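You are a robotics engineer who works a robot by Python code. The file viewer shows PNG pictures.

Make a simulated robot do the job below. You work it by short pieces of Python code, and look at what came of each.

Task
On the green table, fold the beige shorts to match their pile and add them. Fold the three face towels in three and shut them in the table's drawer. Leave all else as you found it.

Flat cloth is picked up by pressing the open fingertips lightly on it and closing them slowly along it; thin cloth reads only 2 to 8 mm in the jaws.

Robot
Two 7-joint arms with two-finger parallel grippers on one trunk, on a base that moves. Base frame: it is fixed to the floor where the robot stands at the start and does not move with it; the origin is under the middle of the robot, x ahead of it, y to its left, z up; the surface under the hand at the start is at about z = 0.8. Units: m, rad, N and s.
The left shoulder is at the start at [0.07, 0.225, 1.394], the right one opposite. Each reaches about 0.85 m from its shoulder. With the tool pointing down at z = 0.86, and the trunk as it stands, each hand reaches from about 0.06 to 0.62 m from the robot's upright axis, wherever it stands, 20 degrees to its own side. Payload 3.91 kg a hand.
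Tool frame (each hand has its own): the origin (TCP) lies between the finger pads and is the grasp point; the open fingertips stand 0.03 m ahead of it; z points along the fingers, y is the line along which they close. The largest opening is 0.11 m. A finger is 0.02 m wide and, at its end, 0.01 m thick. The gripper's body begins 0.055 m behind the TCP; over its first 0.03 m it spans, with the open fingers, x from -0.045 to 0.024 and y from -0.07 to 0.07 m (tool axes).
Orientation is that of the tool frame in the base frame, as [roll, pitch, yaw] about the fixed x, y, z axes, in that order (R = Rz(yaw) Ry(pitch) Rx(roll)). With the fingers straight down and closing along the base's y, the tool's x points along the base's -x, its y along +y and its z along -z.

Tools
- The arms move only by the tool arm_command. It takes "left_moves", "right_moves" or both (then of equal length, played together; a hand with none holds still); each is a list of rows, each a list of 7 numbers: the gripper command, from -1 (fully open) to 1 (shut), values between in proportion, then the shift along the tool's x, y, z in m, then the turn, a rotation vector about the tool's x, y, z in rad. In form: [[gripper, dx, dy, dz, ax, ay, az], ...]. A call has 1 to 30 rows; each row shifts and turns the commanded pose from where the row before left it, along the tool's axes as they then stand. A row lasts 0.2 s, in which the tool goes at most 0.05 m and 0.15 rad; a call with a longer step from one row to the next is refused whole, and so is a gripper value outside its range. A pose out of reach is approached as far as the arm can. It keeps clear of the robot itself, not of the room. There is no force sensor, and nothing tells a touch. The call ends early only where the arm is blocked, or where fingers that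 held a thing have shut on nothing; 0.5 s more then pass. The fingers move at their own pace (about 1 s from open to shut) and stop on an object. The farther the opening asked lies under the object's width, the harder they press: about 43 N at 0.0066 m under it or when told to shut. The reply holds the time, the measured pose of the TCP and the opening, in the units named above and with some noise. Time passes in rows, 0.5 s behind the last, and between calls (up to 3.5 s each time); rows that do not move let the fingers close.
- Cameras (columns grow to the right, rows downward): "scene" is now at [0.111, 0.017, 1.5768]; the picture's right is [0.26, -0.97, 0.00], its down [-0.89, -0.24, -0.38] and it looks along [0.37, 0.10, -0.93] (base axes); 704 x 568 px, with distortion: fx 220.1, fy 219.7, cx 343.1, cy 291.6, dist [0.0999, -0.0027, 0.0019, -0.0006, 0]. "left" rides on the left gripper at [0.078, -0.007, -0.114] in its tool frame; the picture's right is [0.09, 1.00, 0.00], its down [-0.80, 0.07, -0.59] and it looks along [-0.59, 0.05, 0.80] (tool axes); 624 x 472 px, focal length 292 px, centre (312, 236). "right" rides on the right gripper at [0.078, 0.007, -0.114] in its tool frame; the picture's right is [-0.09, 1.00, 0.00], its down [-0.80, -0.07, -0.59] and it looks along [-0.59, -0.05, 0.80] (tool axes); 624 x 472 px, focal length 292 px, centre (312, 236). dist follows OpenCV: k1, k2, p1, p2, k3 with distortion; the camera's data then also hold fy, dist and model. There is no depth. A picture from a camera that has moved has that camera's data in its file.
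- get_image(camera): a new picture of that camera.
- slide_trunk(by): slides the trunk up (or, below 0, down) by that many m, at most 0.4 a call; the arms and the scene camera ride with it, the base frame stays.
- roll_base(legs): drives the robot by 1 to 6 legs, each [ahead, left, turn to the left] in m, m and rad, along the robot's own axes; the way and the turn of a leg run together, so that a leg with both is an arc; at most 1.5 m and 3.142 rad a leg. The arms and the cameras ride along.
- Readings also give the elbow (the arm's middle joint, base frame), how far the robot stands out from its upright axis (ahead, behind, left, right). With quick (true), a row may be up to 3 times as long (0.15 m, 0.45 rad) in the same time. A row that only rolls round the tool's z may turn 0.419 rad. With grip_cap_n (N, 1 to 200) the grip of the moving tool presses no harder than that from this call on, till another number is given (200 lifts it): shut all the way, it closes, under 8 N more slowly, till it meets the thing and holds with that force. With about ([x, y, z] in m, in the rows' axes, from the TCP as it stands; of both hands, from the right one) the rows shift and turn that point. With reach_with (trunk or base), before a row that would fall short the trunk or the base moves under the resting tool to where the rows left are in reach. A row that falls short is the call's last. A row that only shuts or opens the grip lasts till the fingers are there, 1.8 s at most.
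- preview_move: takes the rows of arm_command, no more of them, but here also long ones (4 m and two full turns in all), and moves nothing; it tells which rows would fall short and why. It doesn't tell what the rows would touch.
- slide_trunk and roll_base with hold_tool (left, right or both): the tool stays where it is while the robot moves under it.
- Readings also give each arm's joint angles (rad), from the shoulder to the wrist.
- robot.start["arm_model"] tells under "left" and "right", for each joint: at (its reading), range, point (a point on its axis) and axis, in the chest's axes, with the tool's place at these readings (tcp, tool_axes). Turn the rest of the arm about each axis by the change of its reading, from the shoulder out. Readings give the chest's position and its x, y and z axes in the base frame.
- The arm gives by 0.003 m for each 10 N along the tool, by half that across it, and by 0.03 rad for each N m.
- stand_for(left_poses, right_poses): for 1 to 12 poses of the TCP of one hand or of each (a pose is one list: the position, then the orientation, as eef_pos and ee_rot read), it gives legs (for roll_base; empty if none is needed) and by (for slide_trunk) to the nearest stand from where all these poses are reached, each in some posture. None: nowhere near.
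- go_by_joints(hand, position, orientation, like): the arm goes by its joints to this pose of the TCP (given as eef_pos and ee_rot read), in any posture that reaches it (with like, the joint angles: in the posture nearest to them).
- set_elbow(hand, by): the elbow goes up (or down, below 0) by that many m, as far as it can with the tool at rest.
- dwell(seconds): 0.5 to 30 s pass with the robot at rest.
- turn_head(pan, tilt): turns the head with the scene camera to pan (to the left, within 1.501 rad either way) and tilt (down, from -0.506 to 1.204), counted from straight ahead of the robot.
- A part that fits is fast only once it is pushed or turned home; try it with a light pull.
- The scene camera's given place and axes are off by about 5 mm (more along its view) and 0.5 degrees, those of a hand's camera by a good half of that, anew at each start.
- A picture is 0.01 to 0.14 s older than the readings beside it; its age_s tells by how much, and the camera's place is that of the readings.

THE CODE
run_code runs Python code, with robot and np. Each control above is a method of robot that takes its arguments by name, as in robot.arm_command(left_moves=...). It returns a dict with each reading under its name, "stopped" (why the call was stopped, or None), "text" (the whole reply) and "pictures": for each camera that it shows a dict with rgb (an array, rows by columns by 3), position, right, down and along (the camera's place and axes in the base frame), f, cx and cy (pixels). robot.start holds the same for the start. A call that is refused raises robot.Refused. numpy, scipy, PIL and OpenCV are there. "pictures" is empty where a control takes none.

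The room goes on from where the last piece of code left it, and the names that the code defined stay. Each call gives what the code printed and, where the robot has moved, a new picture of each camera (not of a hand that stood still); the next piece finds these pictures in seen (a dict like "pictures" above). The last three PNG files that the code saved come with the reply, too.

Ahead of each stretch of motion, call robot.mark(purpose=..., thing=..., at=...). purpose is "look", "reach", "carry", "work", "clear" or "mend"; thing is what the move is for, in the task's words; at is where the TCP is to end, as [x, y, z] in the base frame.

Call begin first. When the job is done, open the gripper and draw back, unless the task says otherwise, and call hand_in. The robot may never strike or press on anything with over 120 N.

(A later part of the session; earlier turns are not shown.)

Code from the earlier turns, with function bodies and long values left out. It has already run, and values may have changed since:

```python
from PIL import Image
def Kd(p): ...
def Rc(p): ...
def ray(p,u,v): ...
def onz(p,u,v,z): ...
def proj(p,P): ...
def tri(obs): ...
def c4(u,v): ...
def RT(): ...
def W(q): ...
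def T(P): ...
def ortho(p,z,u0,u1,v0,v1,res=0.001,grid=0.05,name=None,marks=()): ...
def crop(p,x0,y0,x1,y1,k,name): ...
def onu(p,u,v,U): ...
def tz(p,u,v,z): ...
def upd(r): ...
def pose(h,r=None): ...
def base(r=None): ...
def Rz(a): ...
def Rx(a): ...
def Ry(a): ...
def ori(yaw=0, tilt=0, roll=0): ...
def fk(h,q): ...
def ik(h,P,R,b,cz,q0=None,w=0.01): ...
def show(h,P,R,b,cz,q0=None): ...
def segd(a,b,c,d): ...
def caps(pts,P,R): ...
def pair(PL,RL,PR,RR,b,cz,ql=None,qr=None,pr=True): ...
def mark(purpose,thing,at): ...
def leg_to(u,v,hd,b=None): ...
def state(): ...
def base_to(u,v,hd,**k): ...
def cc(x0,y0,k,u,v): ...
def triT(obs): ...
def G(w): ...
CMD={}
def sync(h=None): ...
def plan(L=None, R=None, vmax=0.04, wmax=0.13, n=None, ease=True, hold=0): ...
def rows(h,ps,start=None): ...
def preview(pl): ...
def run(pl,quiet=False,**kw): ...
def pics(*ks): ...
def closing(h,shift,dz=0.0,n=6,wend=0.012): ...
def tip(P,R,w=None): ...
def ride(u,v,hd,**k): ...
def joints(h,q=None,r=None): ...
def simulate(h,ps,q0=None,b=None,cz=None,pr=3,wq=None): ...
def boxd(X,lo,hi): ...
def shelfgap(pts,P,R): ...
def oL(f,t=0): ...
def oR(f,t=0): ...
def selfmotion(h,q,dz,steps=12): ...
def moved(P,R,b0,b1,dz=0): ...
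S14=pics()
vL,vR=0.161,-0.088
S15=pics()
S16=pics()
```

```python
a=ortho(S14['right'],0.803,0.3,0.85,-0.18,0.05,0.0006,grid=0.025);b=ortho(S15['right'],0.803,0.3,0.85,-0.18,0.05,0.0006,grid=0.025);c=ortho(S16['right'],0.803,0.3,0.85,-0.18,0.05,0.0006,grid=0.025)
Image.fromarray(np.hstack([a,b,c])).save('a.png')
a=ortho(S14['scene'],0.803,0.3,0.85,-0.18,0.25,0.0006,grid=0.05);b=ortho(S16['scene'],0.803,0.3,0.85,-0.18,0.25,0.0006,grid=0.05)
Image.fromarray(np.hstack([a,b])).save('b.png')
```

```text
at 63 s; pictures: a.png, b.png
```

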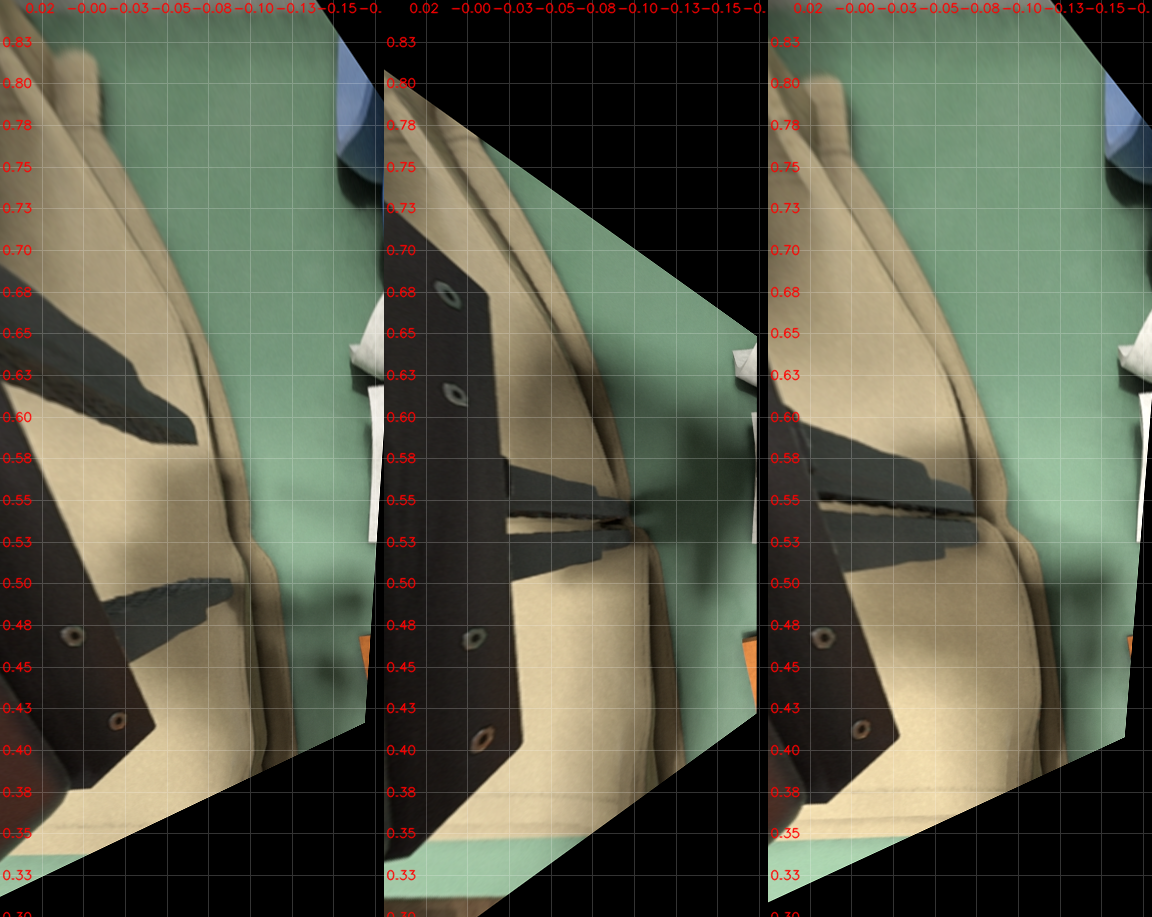

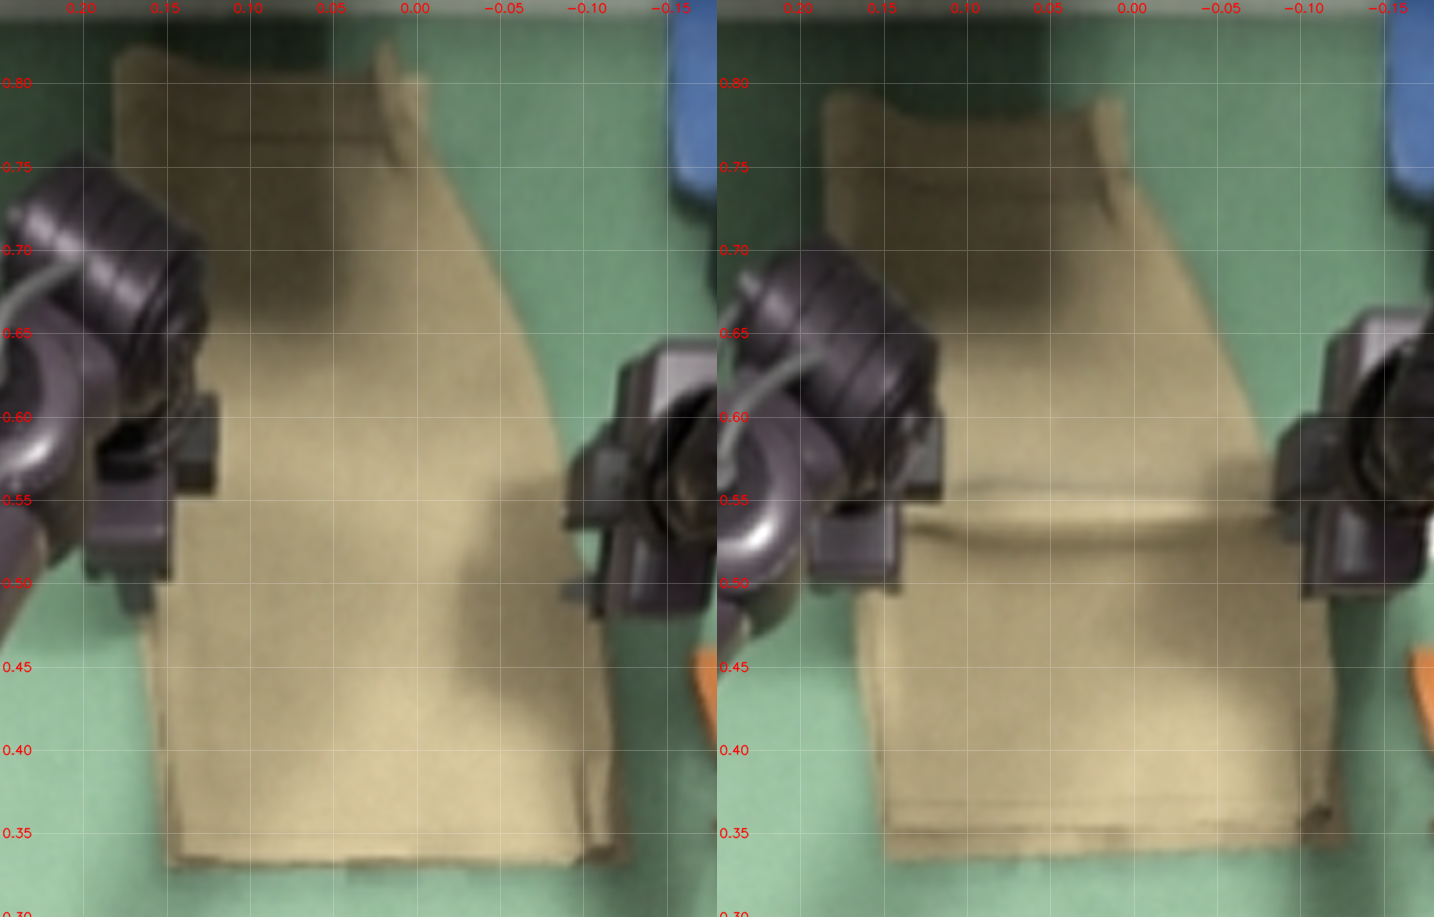

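```python
mark('mend','beige shorts',[0.536,-0.098,0.832])
Rr=ori(107,14)
run(plan(R=[tip([0.533,-0.088,0.826],Ry(-6)@ori(95,6),0.0),tip([0.535,-0.091,0.823],ori(102,10),0.05),tip([0.535,-0.092,0.818],Rr,0.085),tip([0.535,-0.092,0.8125],Rr,0.085),tip([0.535,-0.092,0.8022],Rr,0.085)],vmax=0.012,wmax=0.11))
S17=pics();crop(S17['right'],150,70,490,270,4,'a.png')
```

```text
right at [ 0.5376 -0.0997  0.8332] dev [ 0.0005 -0.0008  0.0019] ang 0.007 w 0.085 q [ 0.64  0.14  0.18  0.71 -1.23 -1.34 -0.89] elb [ 0.24 -0.14  1.1 ]
["right joints allow a turn about the tool's z of: [6.283, -2.618]"]
at 65 s; pictures: scene, right, a.png
```

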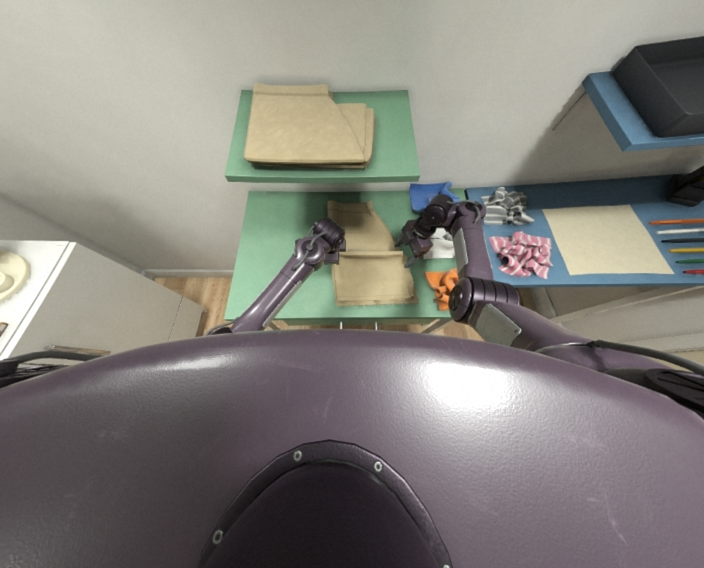

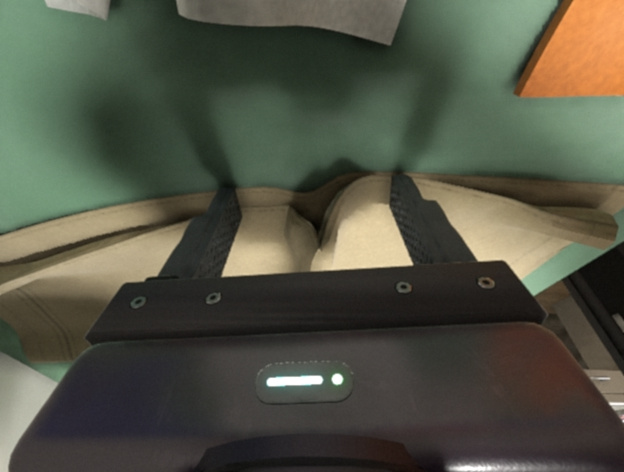

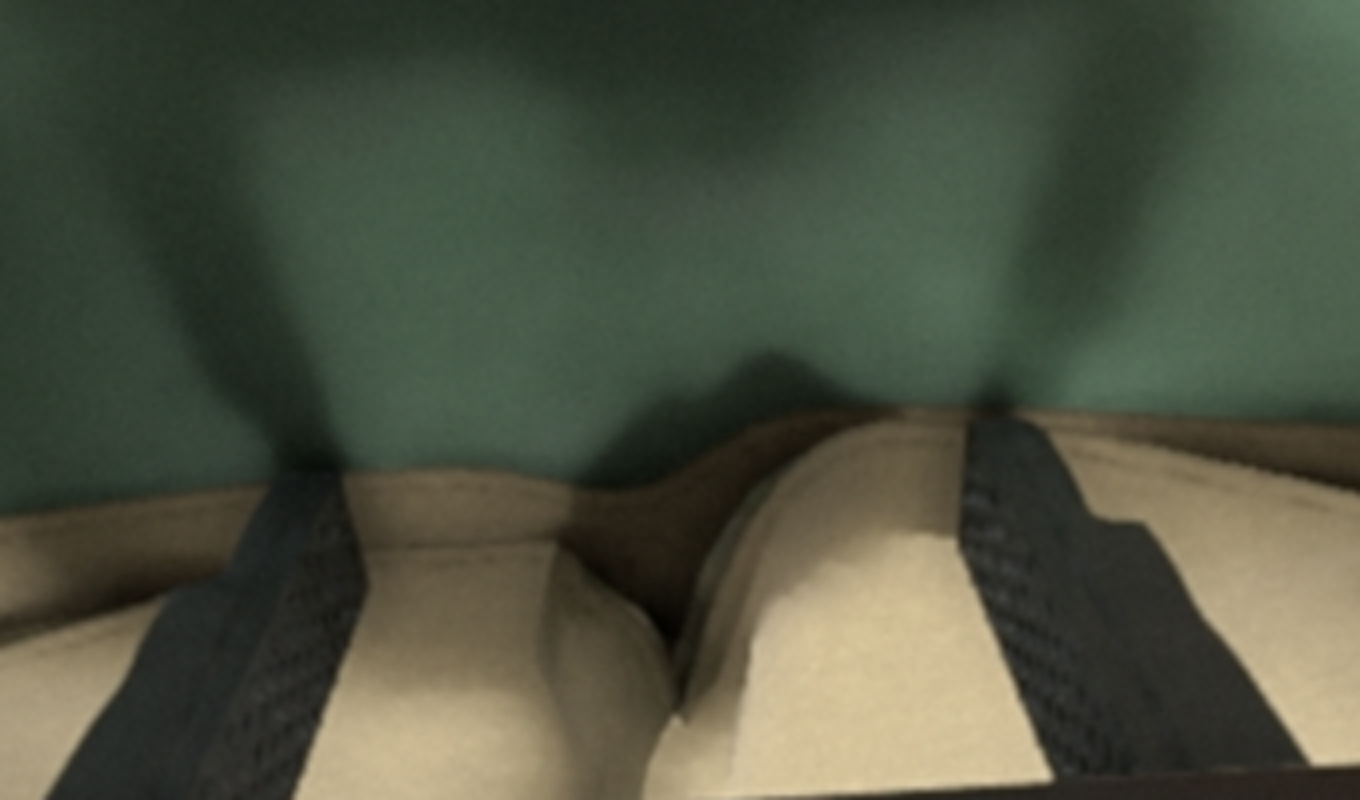

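```python
P,R=pose('right');mk=[P+R@np.array([x,sg*0.0455,0.03]) for sg in(-1,1) for x in (0.01,-0.01)];print(np.array(mk))
ortho(S17['right'],0.803,0.42,0.66,-0.15,-0.03,0.00025,grid=0.01,name='a.png',marks=mk);
```

```text
[[ 0.5816 -0.0885  0.8014]
 [ 0.5759 -0.07    0.8063]
 [ 0.4947 -0.1154  0.8019]
 [ 0.489  -0.0969  0.8068]]
at 65 s; pictures: a.png
```

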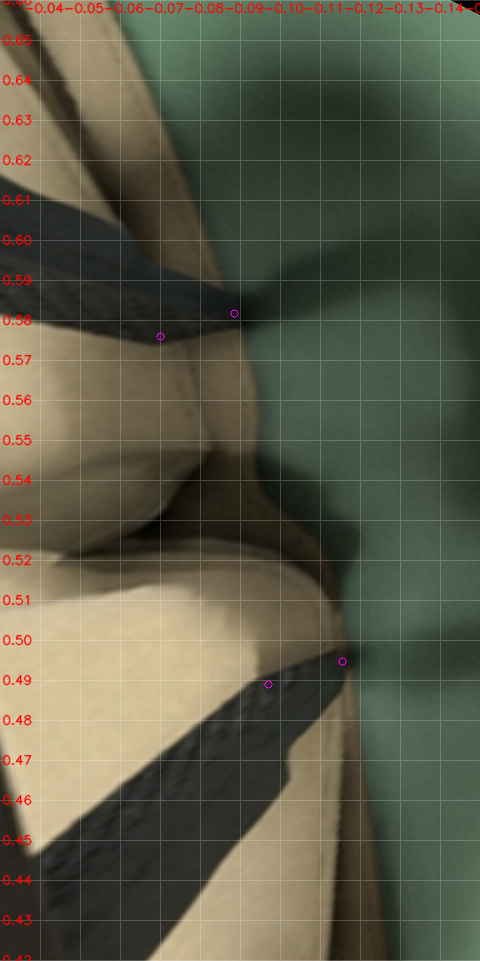

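```python
mark('mend','beige shorts',[0.51,-0.105,0.833])
P,R,w=CMD['right'];d=R[:,1]*np.sign(-R[0,1])   # toward the near finger
ps=[(P+d*(0.085-x)/2*0.9+np.array([0,0,-0.0005]),R,x) for x in np.linspace(0.085,0.024,9)[1:]]
run({'right':ps+[ps[-1]]})
S18=pics();crop(S18['right'],150,70,490,290,4,'a.png')
ortho(S18['scene'],0.803,0.3,0.85,-0.18,0.25,0.0006,grid=0.05,name='b.png');
```

```text
right at [ 0.5136 -0.1072  0.8333] dev [ 0.0028 -0.0003  0.0025] ang 0.005 w 0.0226 q [ 0.53  0.06  0.35  0.89 -1.29 -1.49 -0.92] elb [ 0.22 -0.12  1.08]
["right joints allow a turn about the tool's z of: [6.283, -2.618]"]
at 67 s; pictures: scene, right, a.png, b.png
```

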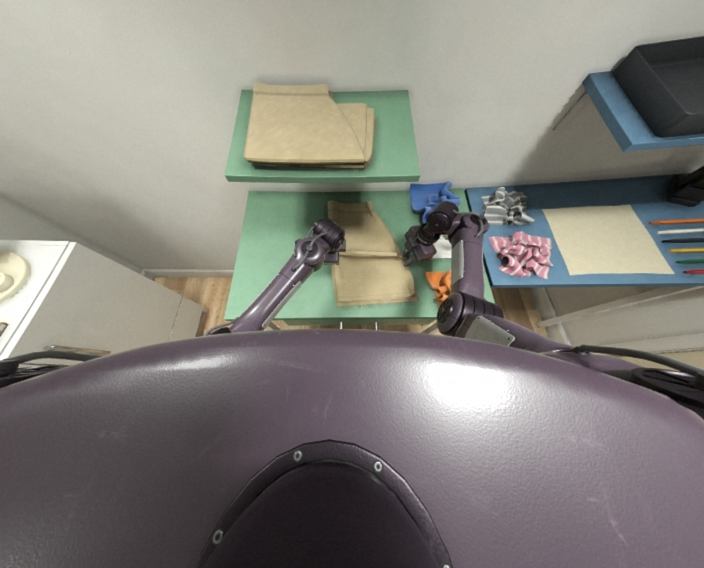

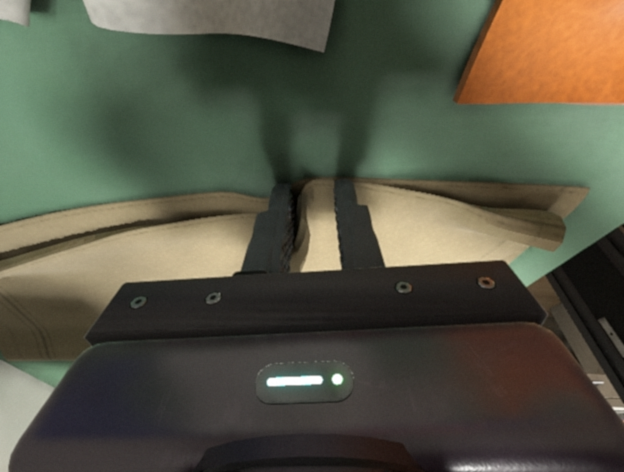

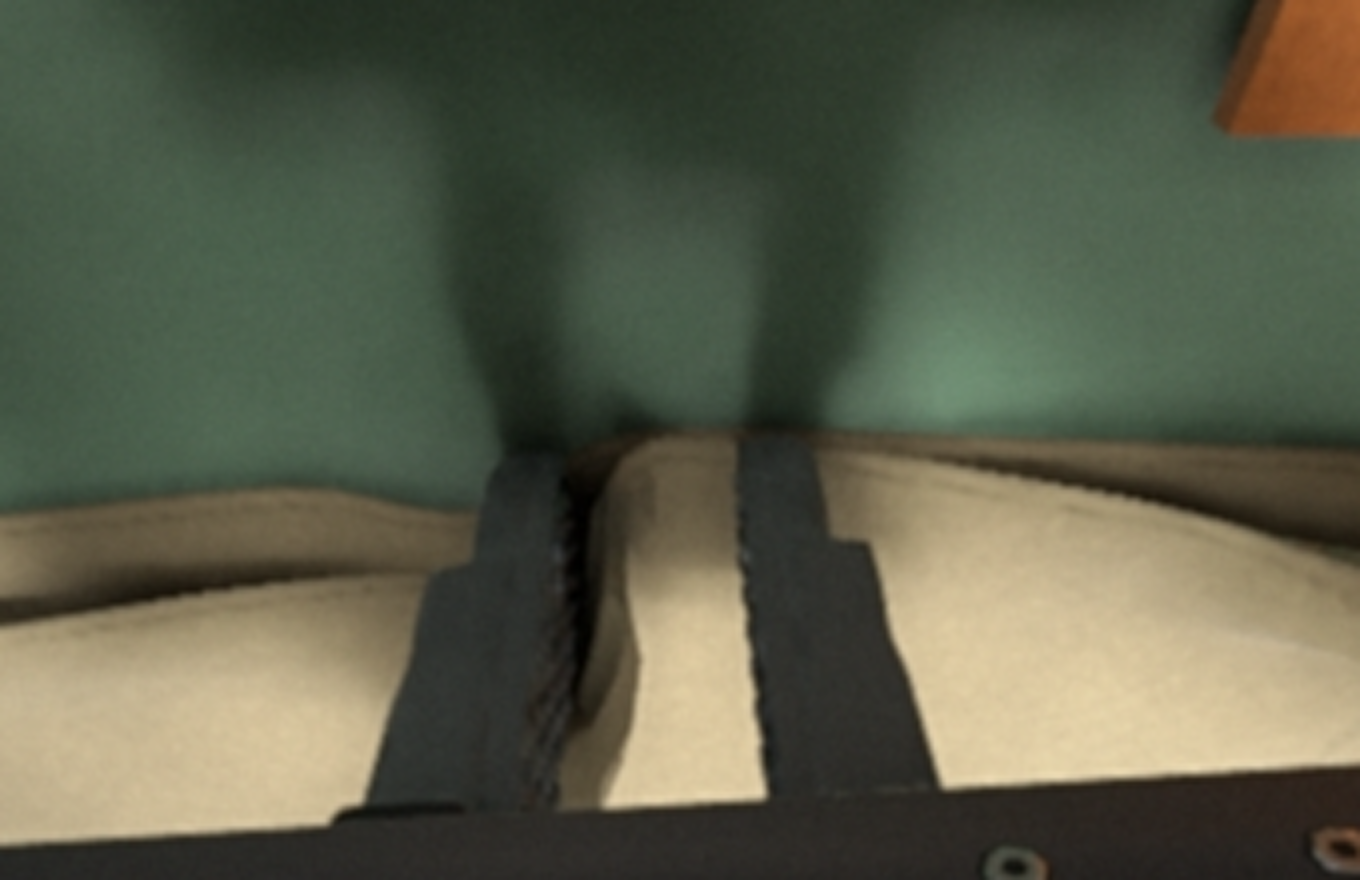

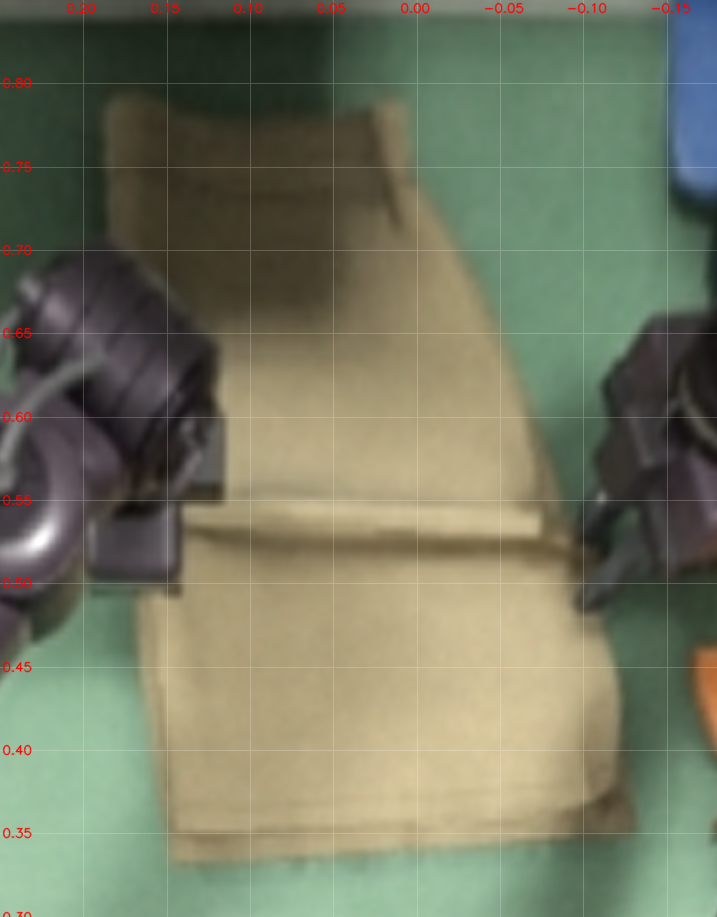

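```python
ortho(S18['right'],0.803,0.42,0.70,-0.15,-0.02,0.00028,grid=0.01,name='a.png');
```

```text
at 67 s; pictures: a.png
```

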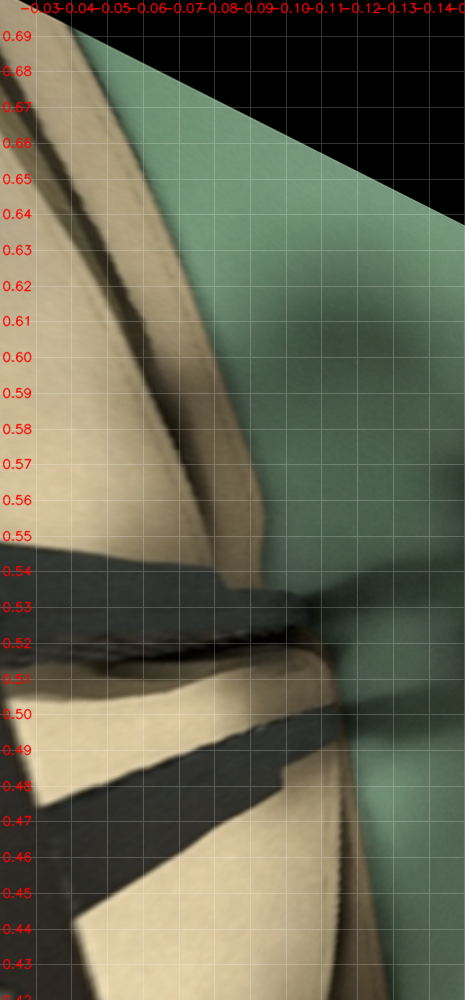

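```python
def farc(C,w,tilt,lean,yaw=90):
    R=Ry(lean)@ori(yaw,tilt);return (np.array(C,float)-R@np.array([0.01,-w/2,0.03]),R,w)
mark('mend','beige shorts',[0.53,-0.078,0.833])
P,R,w=CMD['right']
A=[(P+[0.002,-0.002,0.016],R,0.035),farc([0.585,-0.088,0.822],0.085,17,2,98),farc([0.602,-0.074,0.813],0.106,18,3.2,92),farc([0.602,-0.073,0.7995],0.106,18,3.2,92)]
pl=plan(R=A,vmax=0.014,wmax=0.1,hold=1);simulate('right',pl['right'],pr=3);run(pl)
S19=pics();crop(S19['right'],150,70,490,290,4,'a.png')
```

```text
0 [ 0.51 -0.11  0.84] q [ 0.53  0.06  0.38  0.89 -1.31 -1.52 -0.91] e 0.000 0.00 elb [ 0.22 -0.12  1.08] j5 [ 0.48 -0.21  1.02] j6 [ 0.52 -0.15  1.02] shelf gap 0.073
3 [ 0.54 -0.1   0.85] q [ 0.63  0.05  0.42  0.79 -1.22 -1.53 -0.88] e 0.000 0.00 elb [ 0.24 -0.12  1.1 ] j5 [ 0.5  -0.21  1.03] j6 [ 0.55 -0.15  1.04] shelf gap 0.059
6 [ 0.55 -0.07  0.84] q [ 0.63  0.05  0.33  0.73 -1.04 -1.43 -0.86] e 0.000 0.00 elb [ 0.24 -0.12  1.1 ] j5 [ 0.51 -0.18  1.02] j6 [ 0.56 -0.13  1.02] shelf gap 0.057
8 [ 0.55 -0.07  0.83] q [ 0.63  0.05  0.32  0.71 -1.02 -1.41 -0.87] e 0.000 0.00 elb [ 0.24 -0.12  1.1 ] j5 [ 0.51 -0.18  1.01] j6 [ 0.56 -0.13  1.01] shelf gap 0.060
right at [ 0.5526 -0.0752  0.8352] dev [ 0.0017 -0.0006  0.0012] ang 0.013 w 0.1037 q [ 0.6   0.01  0.36  0.79 -0.96 -1.45 -0.95] elb [ 0.23 -0.11  1.09]
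["right joints allow a turn about the tool's z of: [6.283, -2.618]"]
at 70 s; pictures: scene, right, a.png
```

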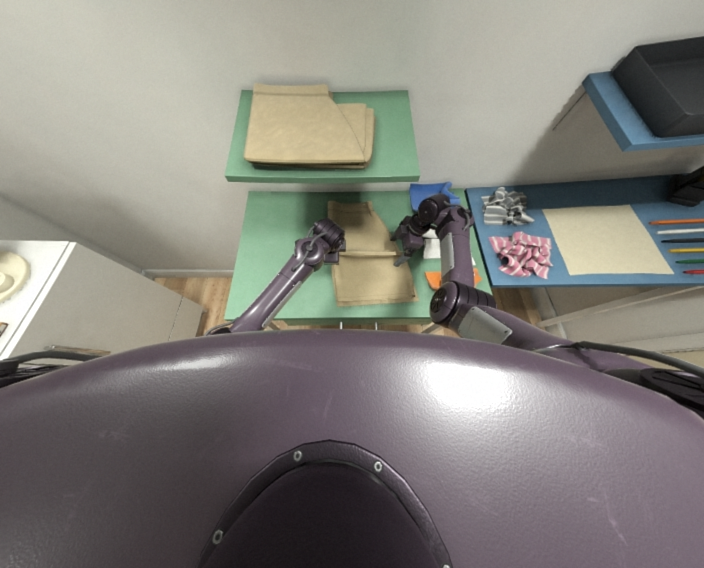

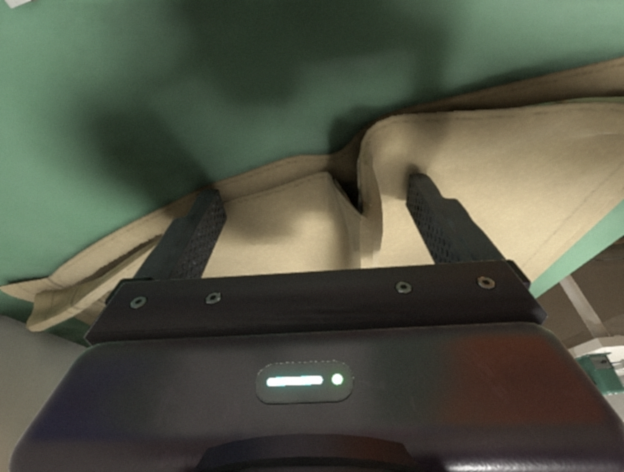

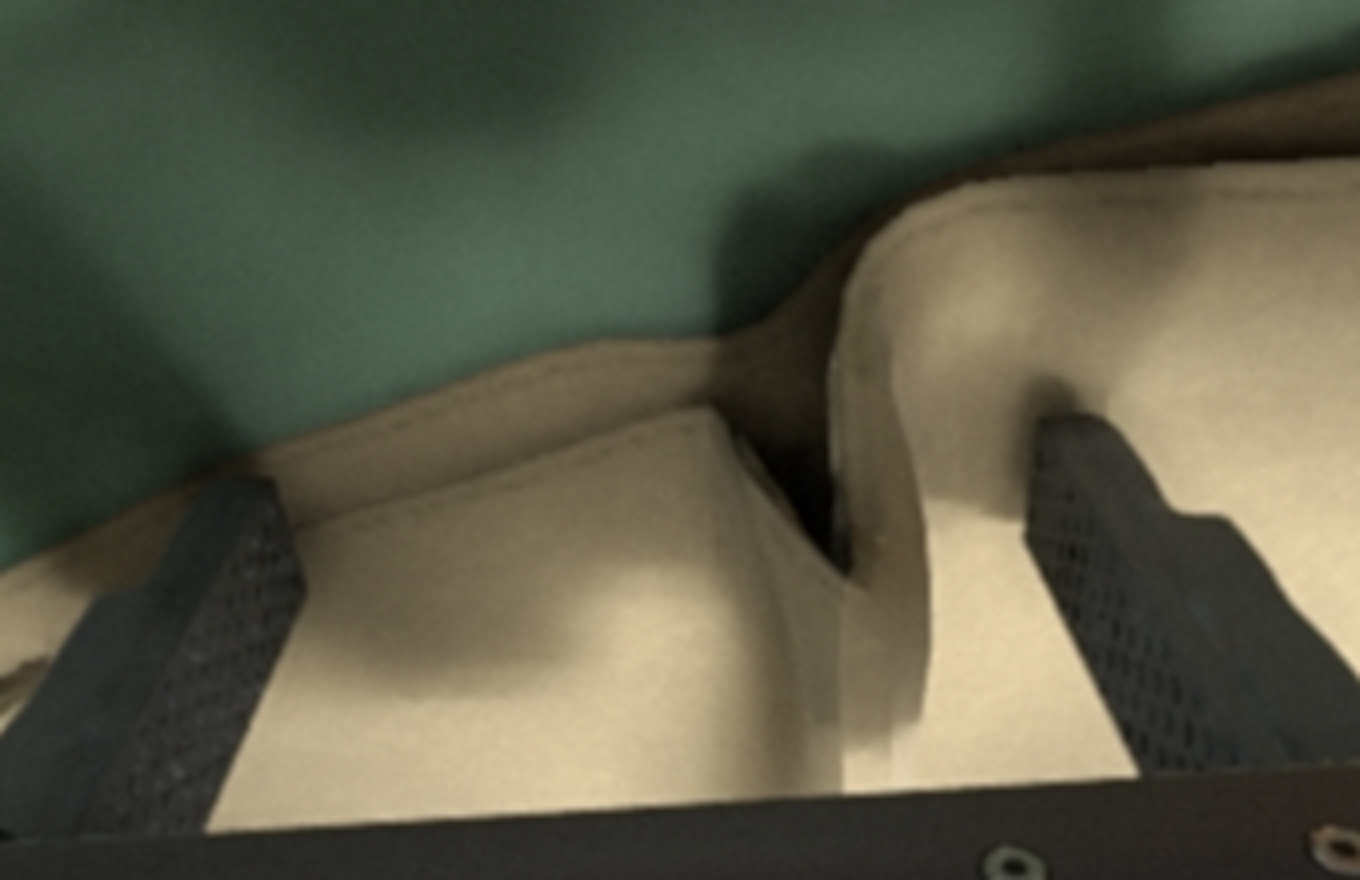

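```python
mark('mend','beige shorts',[0.527,-0.08,0.835])
ps=[]
for f in np.linspace(0,1,10)[1:]:
    w=0.106+(0.034-0.106)*f;ps.append(farc([0.602-0.059*f,-0.073-0.005*f,0.7988],w,18,np.degrees(np.arctan(0.007/w)),92))
run({'right':ps+[ps[-1]]})
S20=pics();crop(S20['right'],150,70,490,290,4,'a.png');ortho(S20['scene'],0.803,0.3,0.85,-0.18,0.25,0.0006,grid=0.05,name='b.png');
```

```text
right at [ 0.5363 -0.0786  0.8368] dev [ 0.0036 -0.0002  0.0036] ang 0.017 w 0.0331 q [ 0.66  0.    0.44  0.69 -0.97 -1.6  -0.93] elb [ 0.25 -0.11  1.1 ]
["right joints allow a turn about the tool's z of: [1.047, -2.443]"]
at 73 s; pictures: scene, right, a.png, b.png
```

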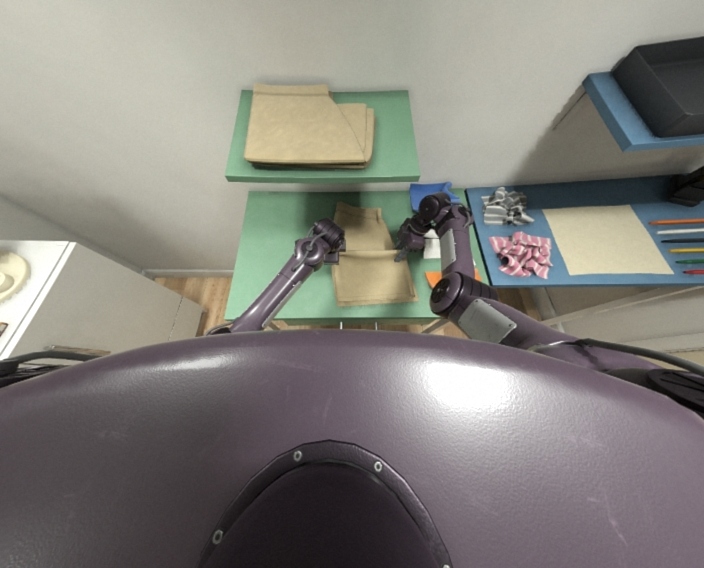

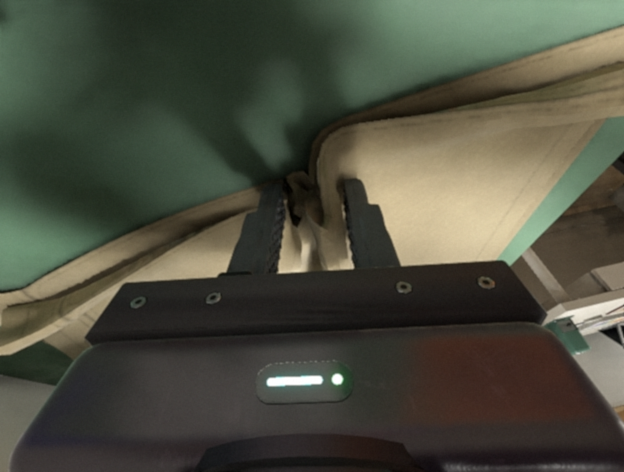

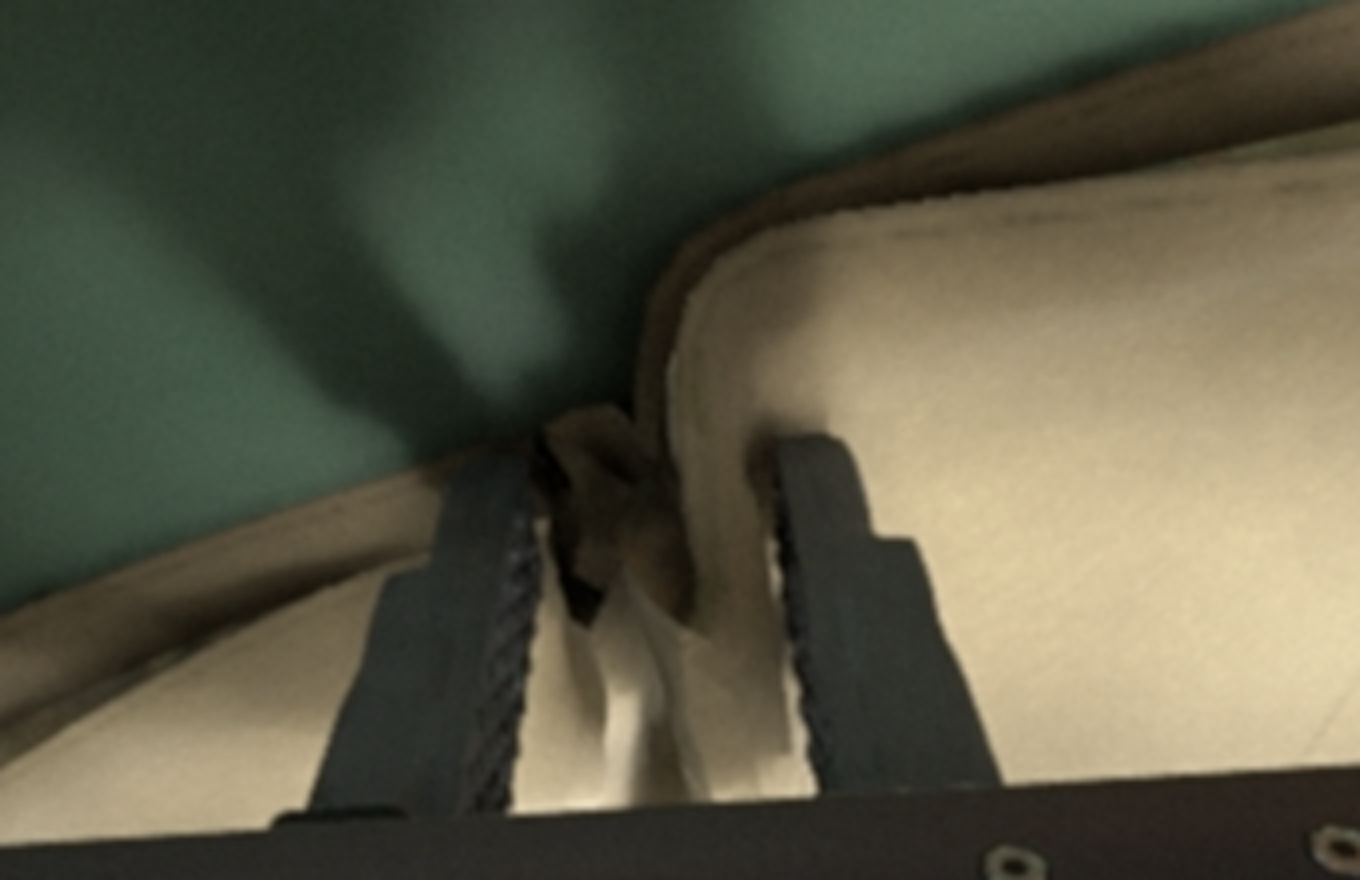

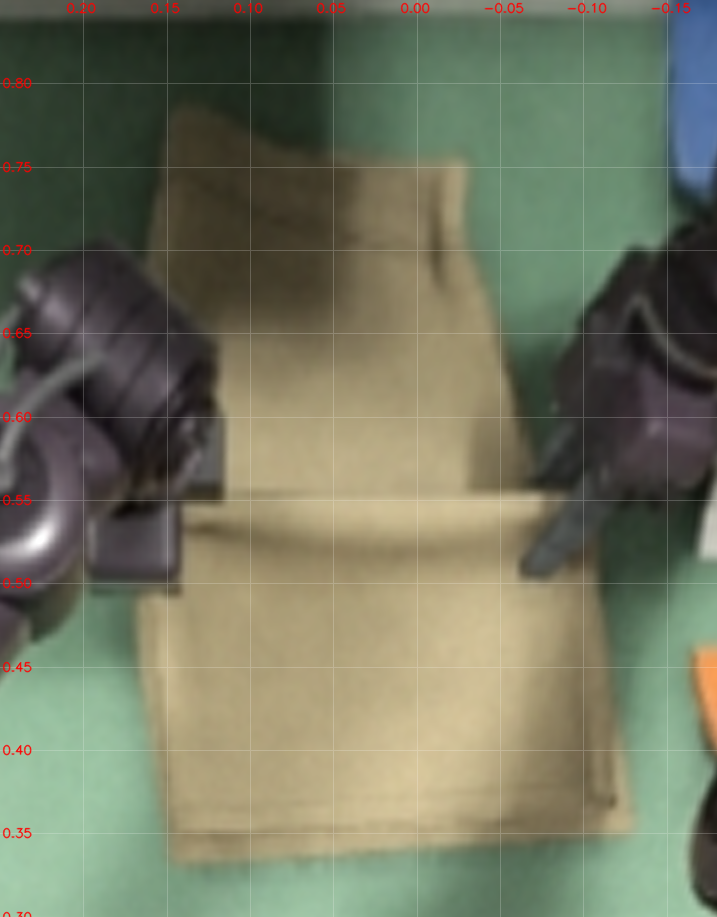

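```python
mark('mend','beige shorts',[0.535,-0.08,0.845])
run(plan(R=[tip([0.531,-0.069,0.815],Ry(6)@ori(92,13),0.045),tip([0.535,-0.070,0.817],ori(92,8),0.065)],vmax=0.012,wmax=0.1,hold=1))
S21=pics();crop(S21['right'],150,70,490,290,4,'a.png')
```

```text
right at [ 0.5356 -0.0752  0.8461] dev [ 0.0005 -0.0011 -0.0006] ang 0.004 w 0.0654 q [ 0.47  0.    0.21  1.04 -1.   -1.51 -0.8 ] elb [ 0.2  -0.1   1.07]
["right joints allow a turn about the tool's z of: [4.712, -2.967]"]
at 74 s; pictures: scene, right, a.png
```

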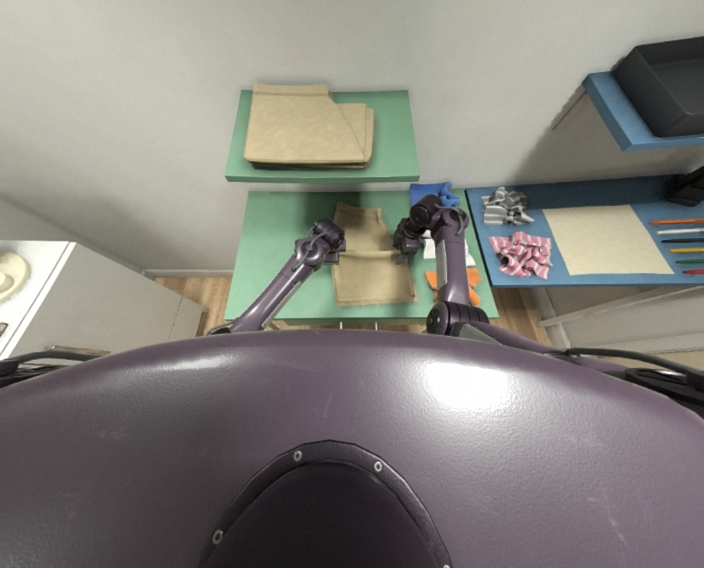

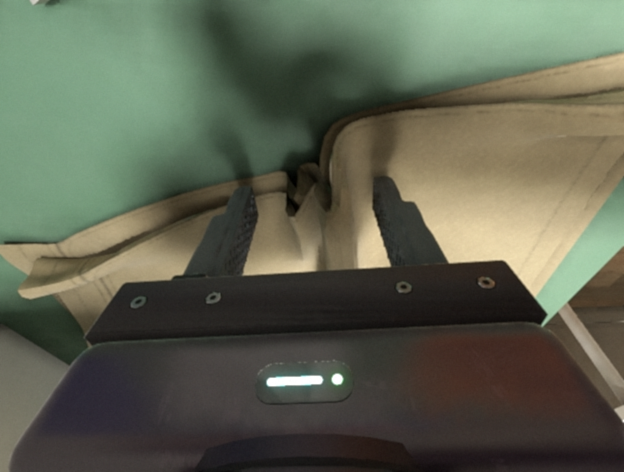

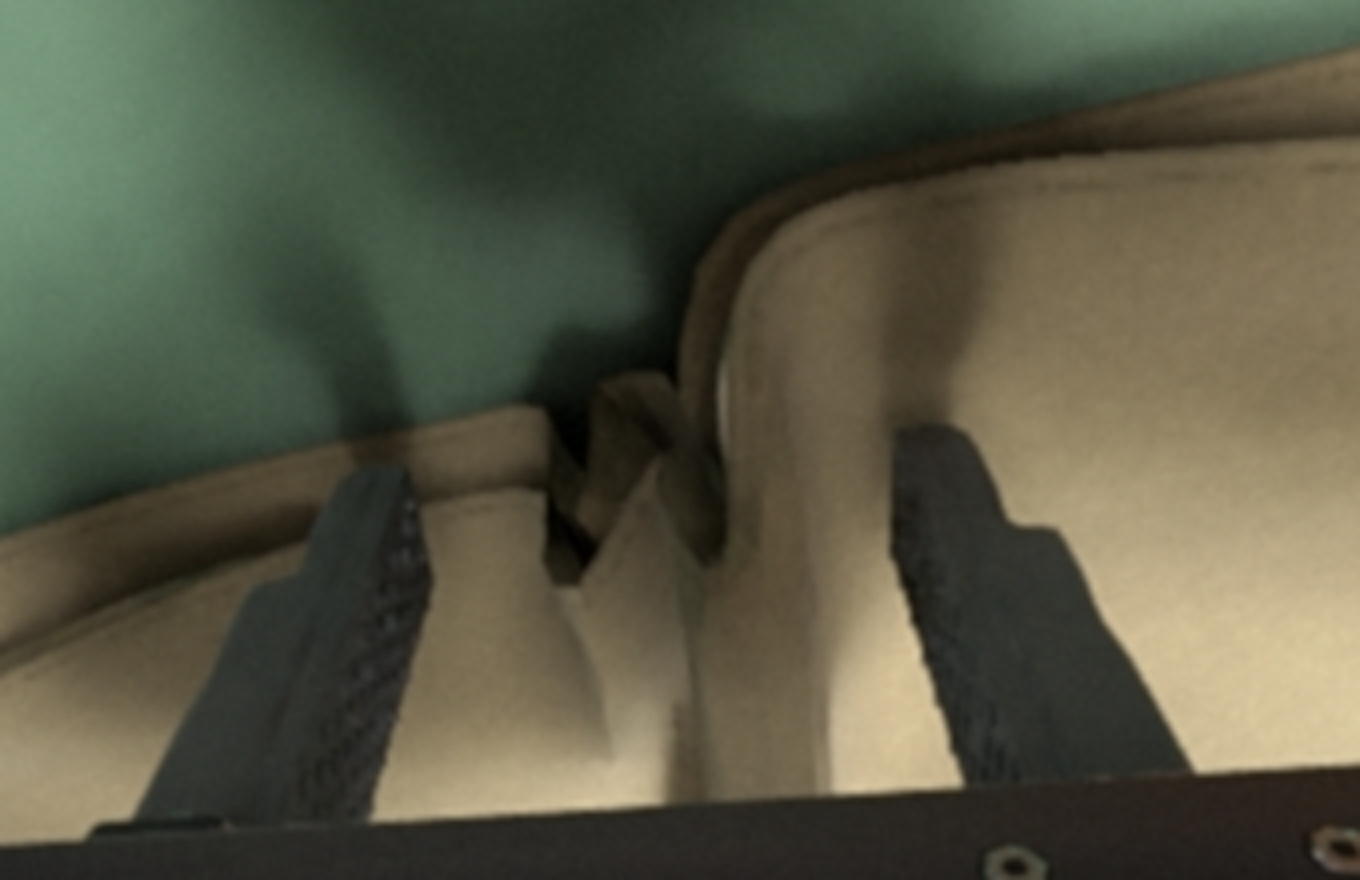

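```python
mark('mend','beige shorts',[0.528,-0.048,0.838])
run(plan(R=[tip([0.531,-0.052,0.815],ori(91,4),0.06),tip([0.528,-0.048,0.808],ori(90,2),0.055)],vmax=0.012,wmax=0.1),quiet=True)
run({'right':closing('right',[0,0,0],0.0,n=5,wend=0.02)})
S22=pics();crop(S22['right'],150,70,490,290,4,'a.png')
```

```text
right at [ 0.5285 -0.0491  0.8387] dev [ 0.0005 -0.      0.0007] ang 0.005 w 0.0114 q [ 0.43  0.02  0.01  1.1  -0.89 -1.5  -0.71] elb [ 0.19 -0.11  1.06]
["right joints allow a turn about the tool's z of: [4.014, -4.014]"]
at 78 s; pictures: scene, right, a.png
```

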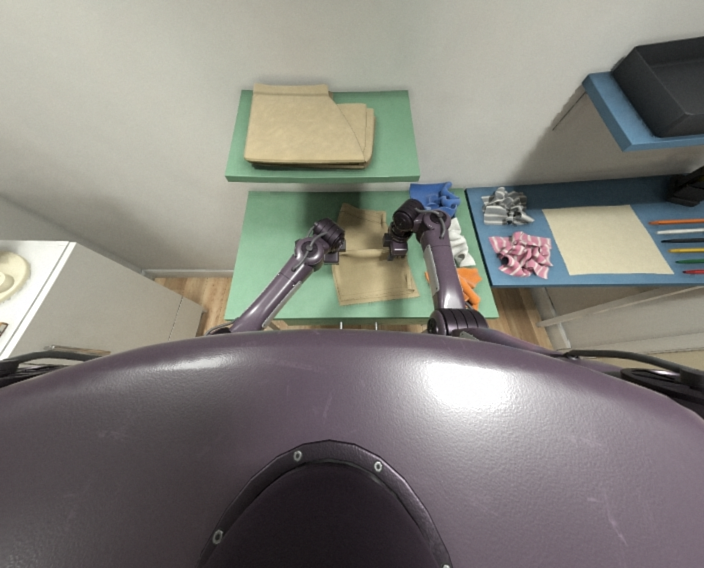

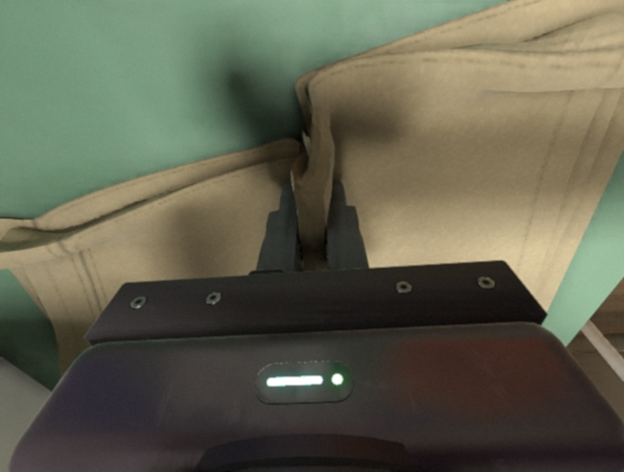

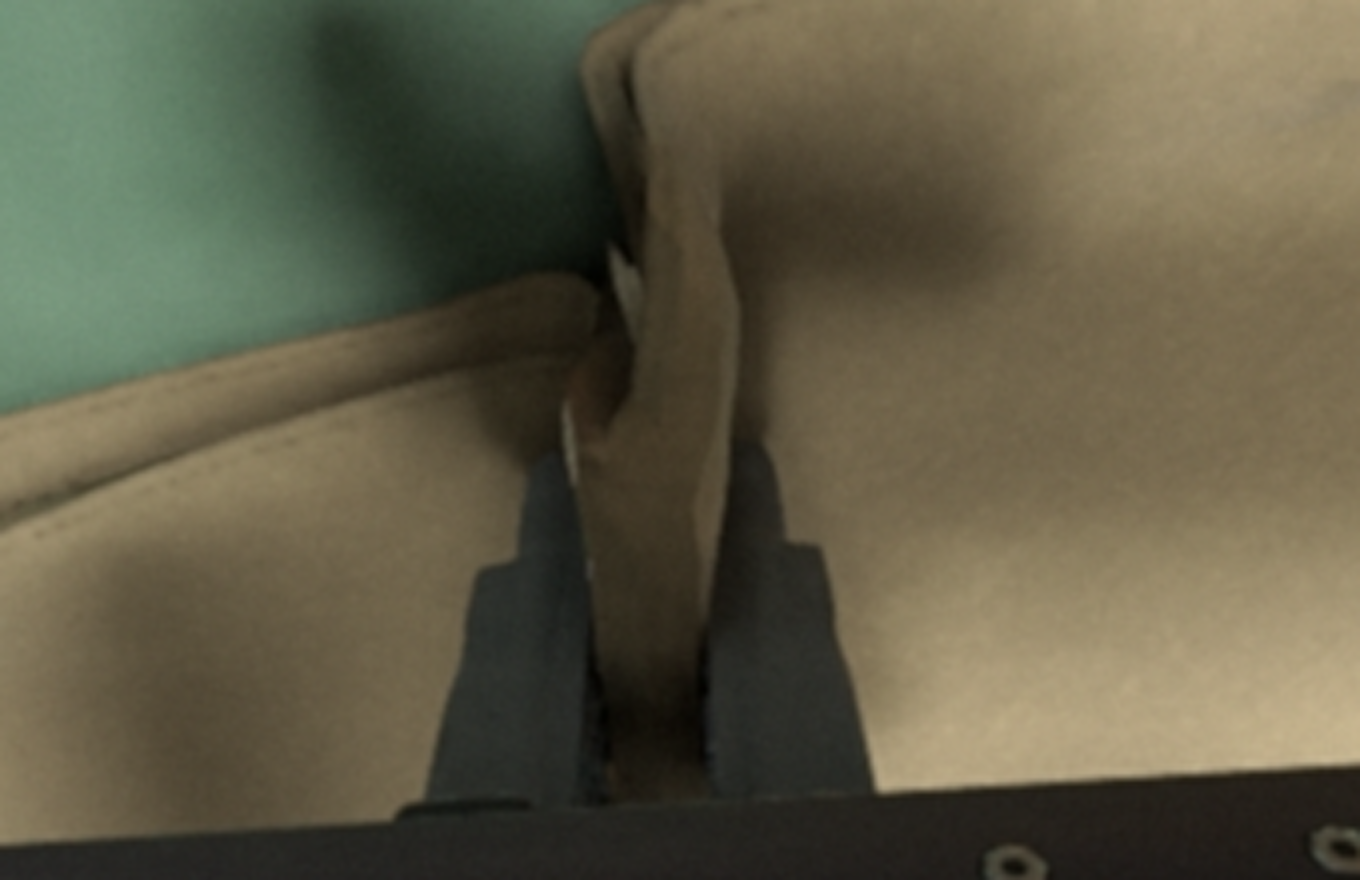

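```python
vR=-0.048;dL,dR=0.02,0.052
def apx(h,u,z,f,dv=0,w=None):
    R=oL(f) if h=='left' else oR(f);d=dL if h=='left' else dR
    return tip(np.array([u,(vL if h=='left' else vR)+dv,z])+d*R[:,2],R,w)
def both(pth,**k): return plan(L=[apx('left',*p) for p in pth],R=[apx('right',*p) for p in pth],**k)
pl=both([(0.508,0.895,22),(0.485,0.96,32),(0.465,1.04,42)],vmax=0.03)
print([min(shelfgap(o[3],o[4],o[5]) for o in simulate(h,pl[h],pr=0)) for h in pl]);pv=preview(pl)
if 'every row' in pv['text']:
    mark('carry','beige shorts',pl['left'][-1][0]+[0,0,0.113]);run(pl)
    upd(robot.slide_trunk(by=0.113));sync();state()
```

```text
[np.float64(0.05806343958734325), np.float64(0.029125188292566467)]
10 rows: every row is in reach
left at [0.4588 0.1603 1.047 ] dev [ 0.0005 -0.0007 -0.0004] ang 0.003 w 0.0037 q [ 0.45  0.48 -0.99  2.11  0.07 -1.56 -0.58] elb [0.18 0.47 1.09]
right at [ 0.4797 -0.0482  1.023 ] dev [ 0.     -0.0002 -0.0007] ang 0.003 w 0.0109 q [ 0.01  0.47 -0.25  2.16 -0.62 -1.28 -0.47] elb [ 0.07 -0.23  1.06]
["left joints allow a turn about the tool's z of: [3.316, -4.363]", "right joints allow a turn about the tool's z of: [3.491, -3.665]"]
t 82.7 stopped None base [-0.02   0.127] -0.3 chest z 1.4413
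  left [0.4594 0.1601 1.159 ] zax [ 0.67 -0.   -0.74] yax [ 0.74 -0.    0.67] w 0.0037 q [ 0.45  0.48 -1.01  2.11  0.13 -1.56 -0.62] elb [0.18 0.47 1.2 ]
  right [ 0.48   -0.0484  1.1352] zax [ 0.67  0.   -0.75] yax [-0.75  0.   -0.67] w 0.0109 q [ 0.01  0.46 -0.25  2.16 -0.61 -1.28 -0.48] elb [ 0.07 -0.23  1.17]
at 83 s; pictures: scene, right, left
```

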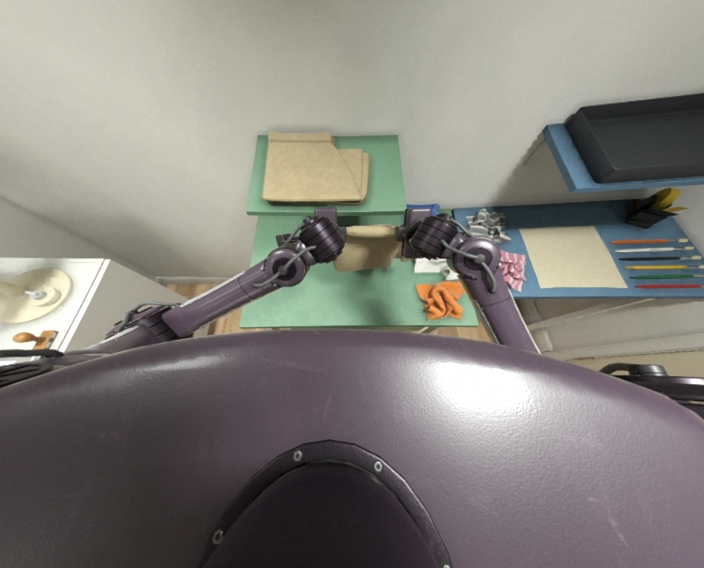

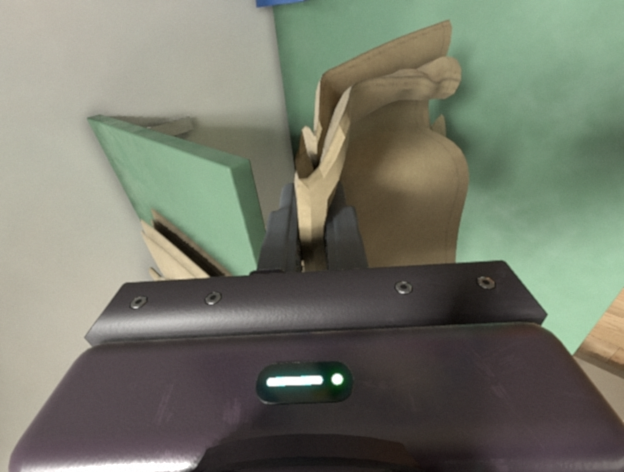

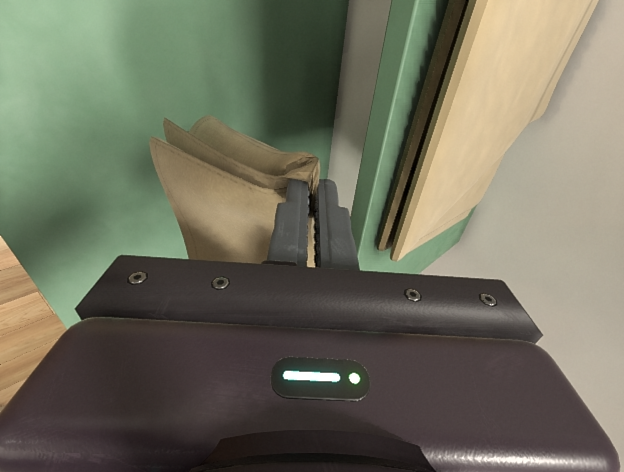

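```python
S23=pics();crop(S23['right'],260,0,500,280,4,'a.png');crop(S23['left'],120,90,360,280,5,'b.png');crop(S23['scene'],290,190,450,300,8,'c.png')
```

```text
at 85 s; pictures: a.png, b.png, c.png
```

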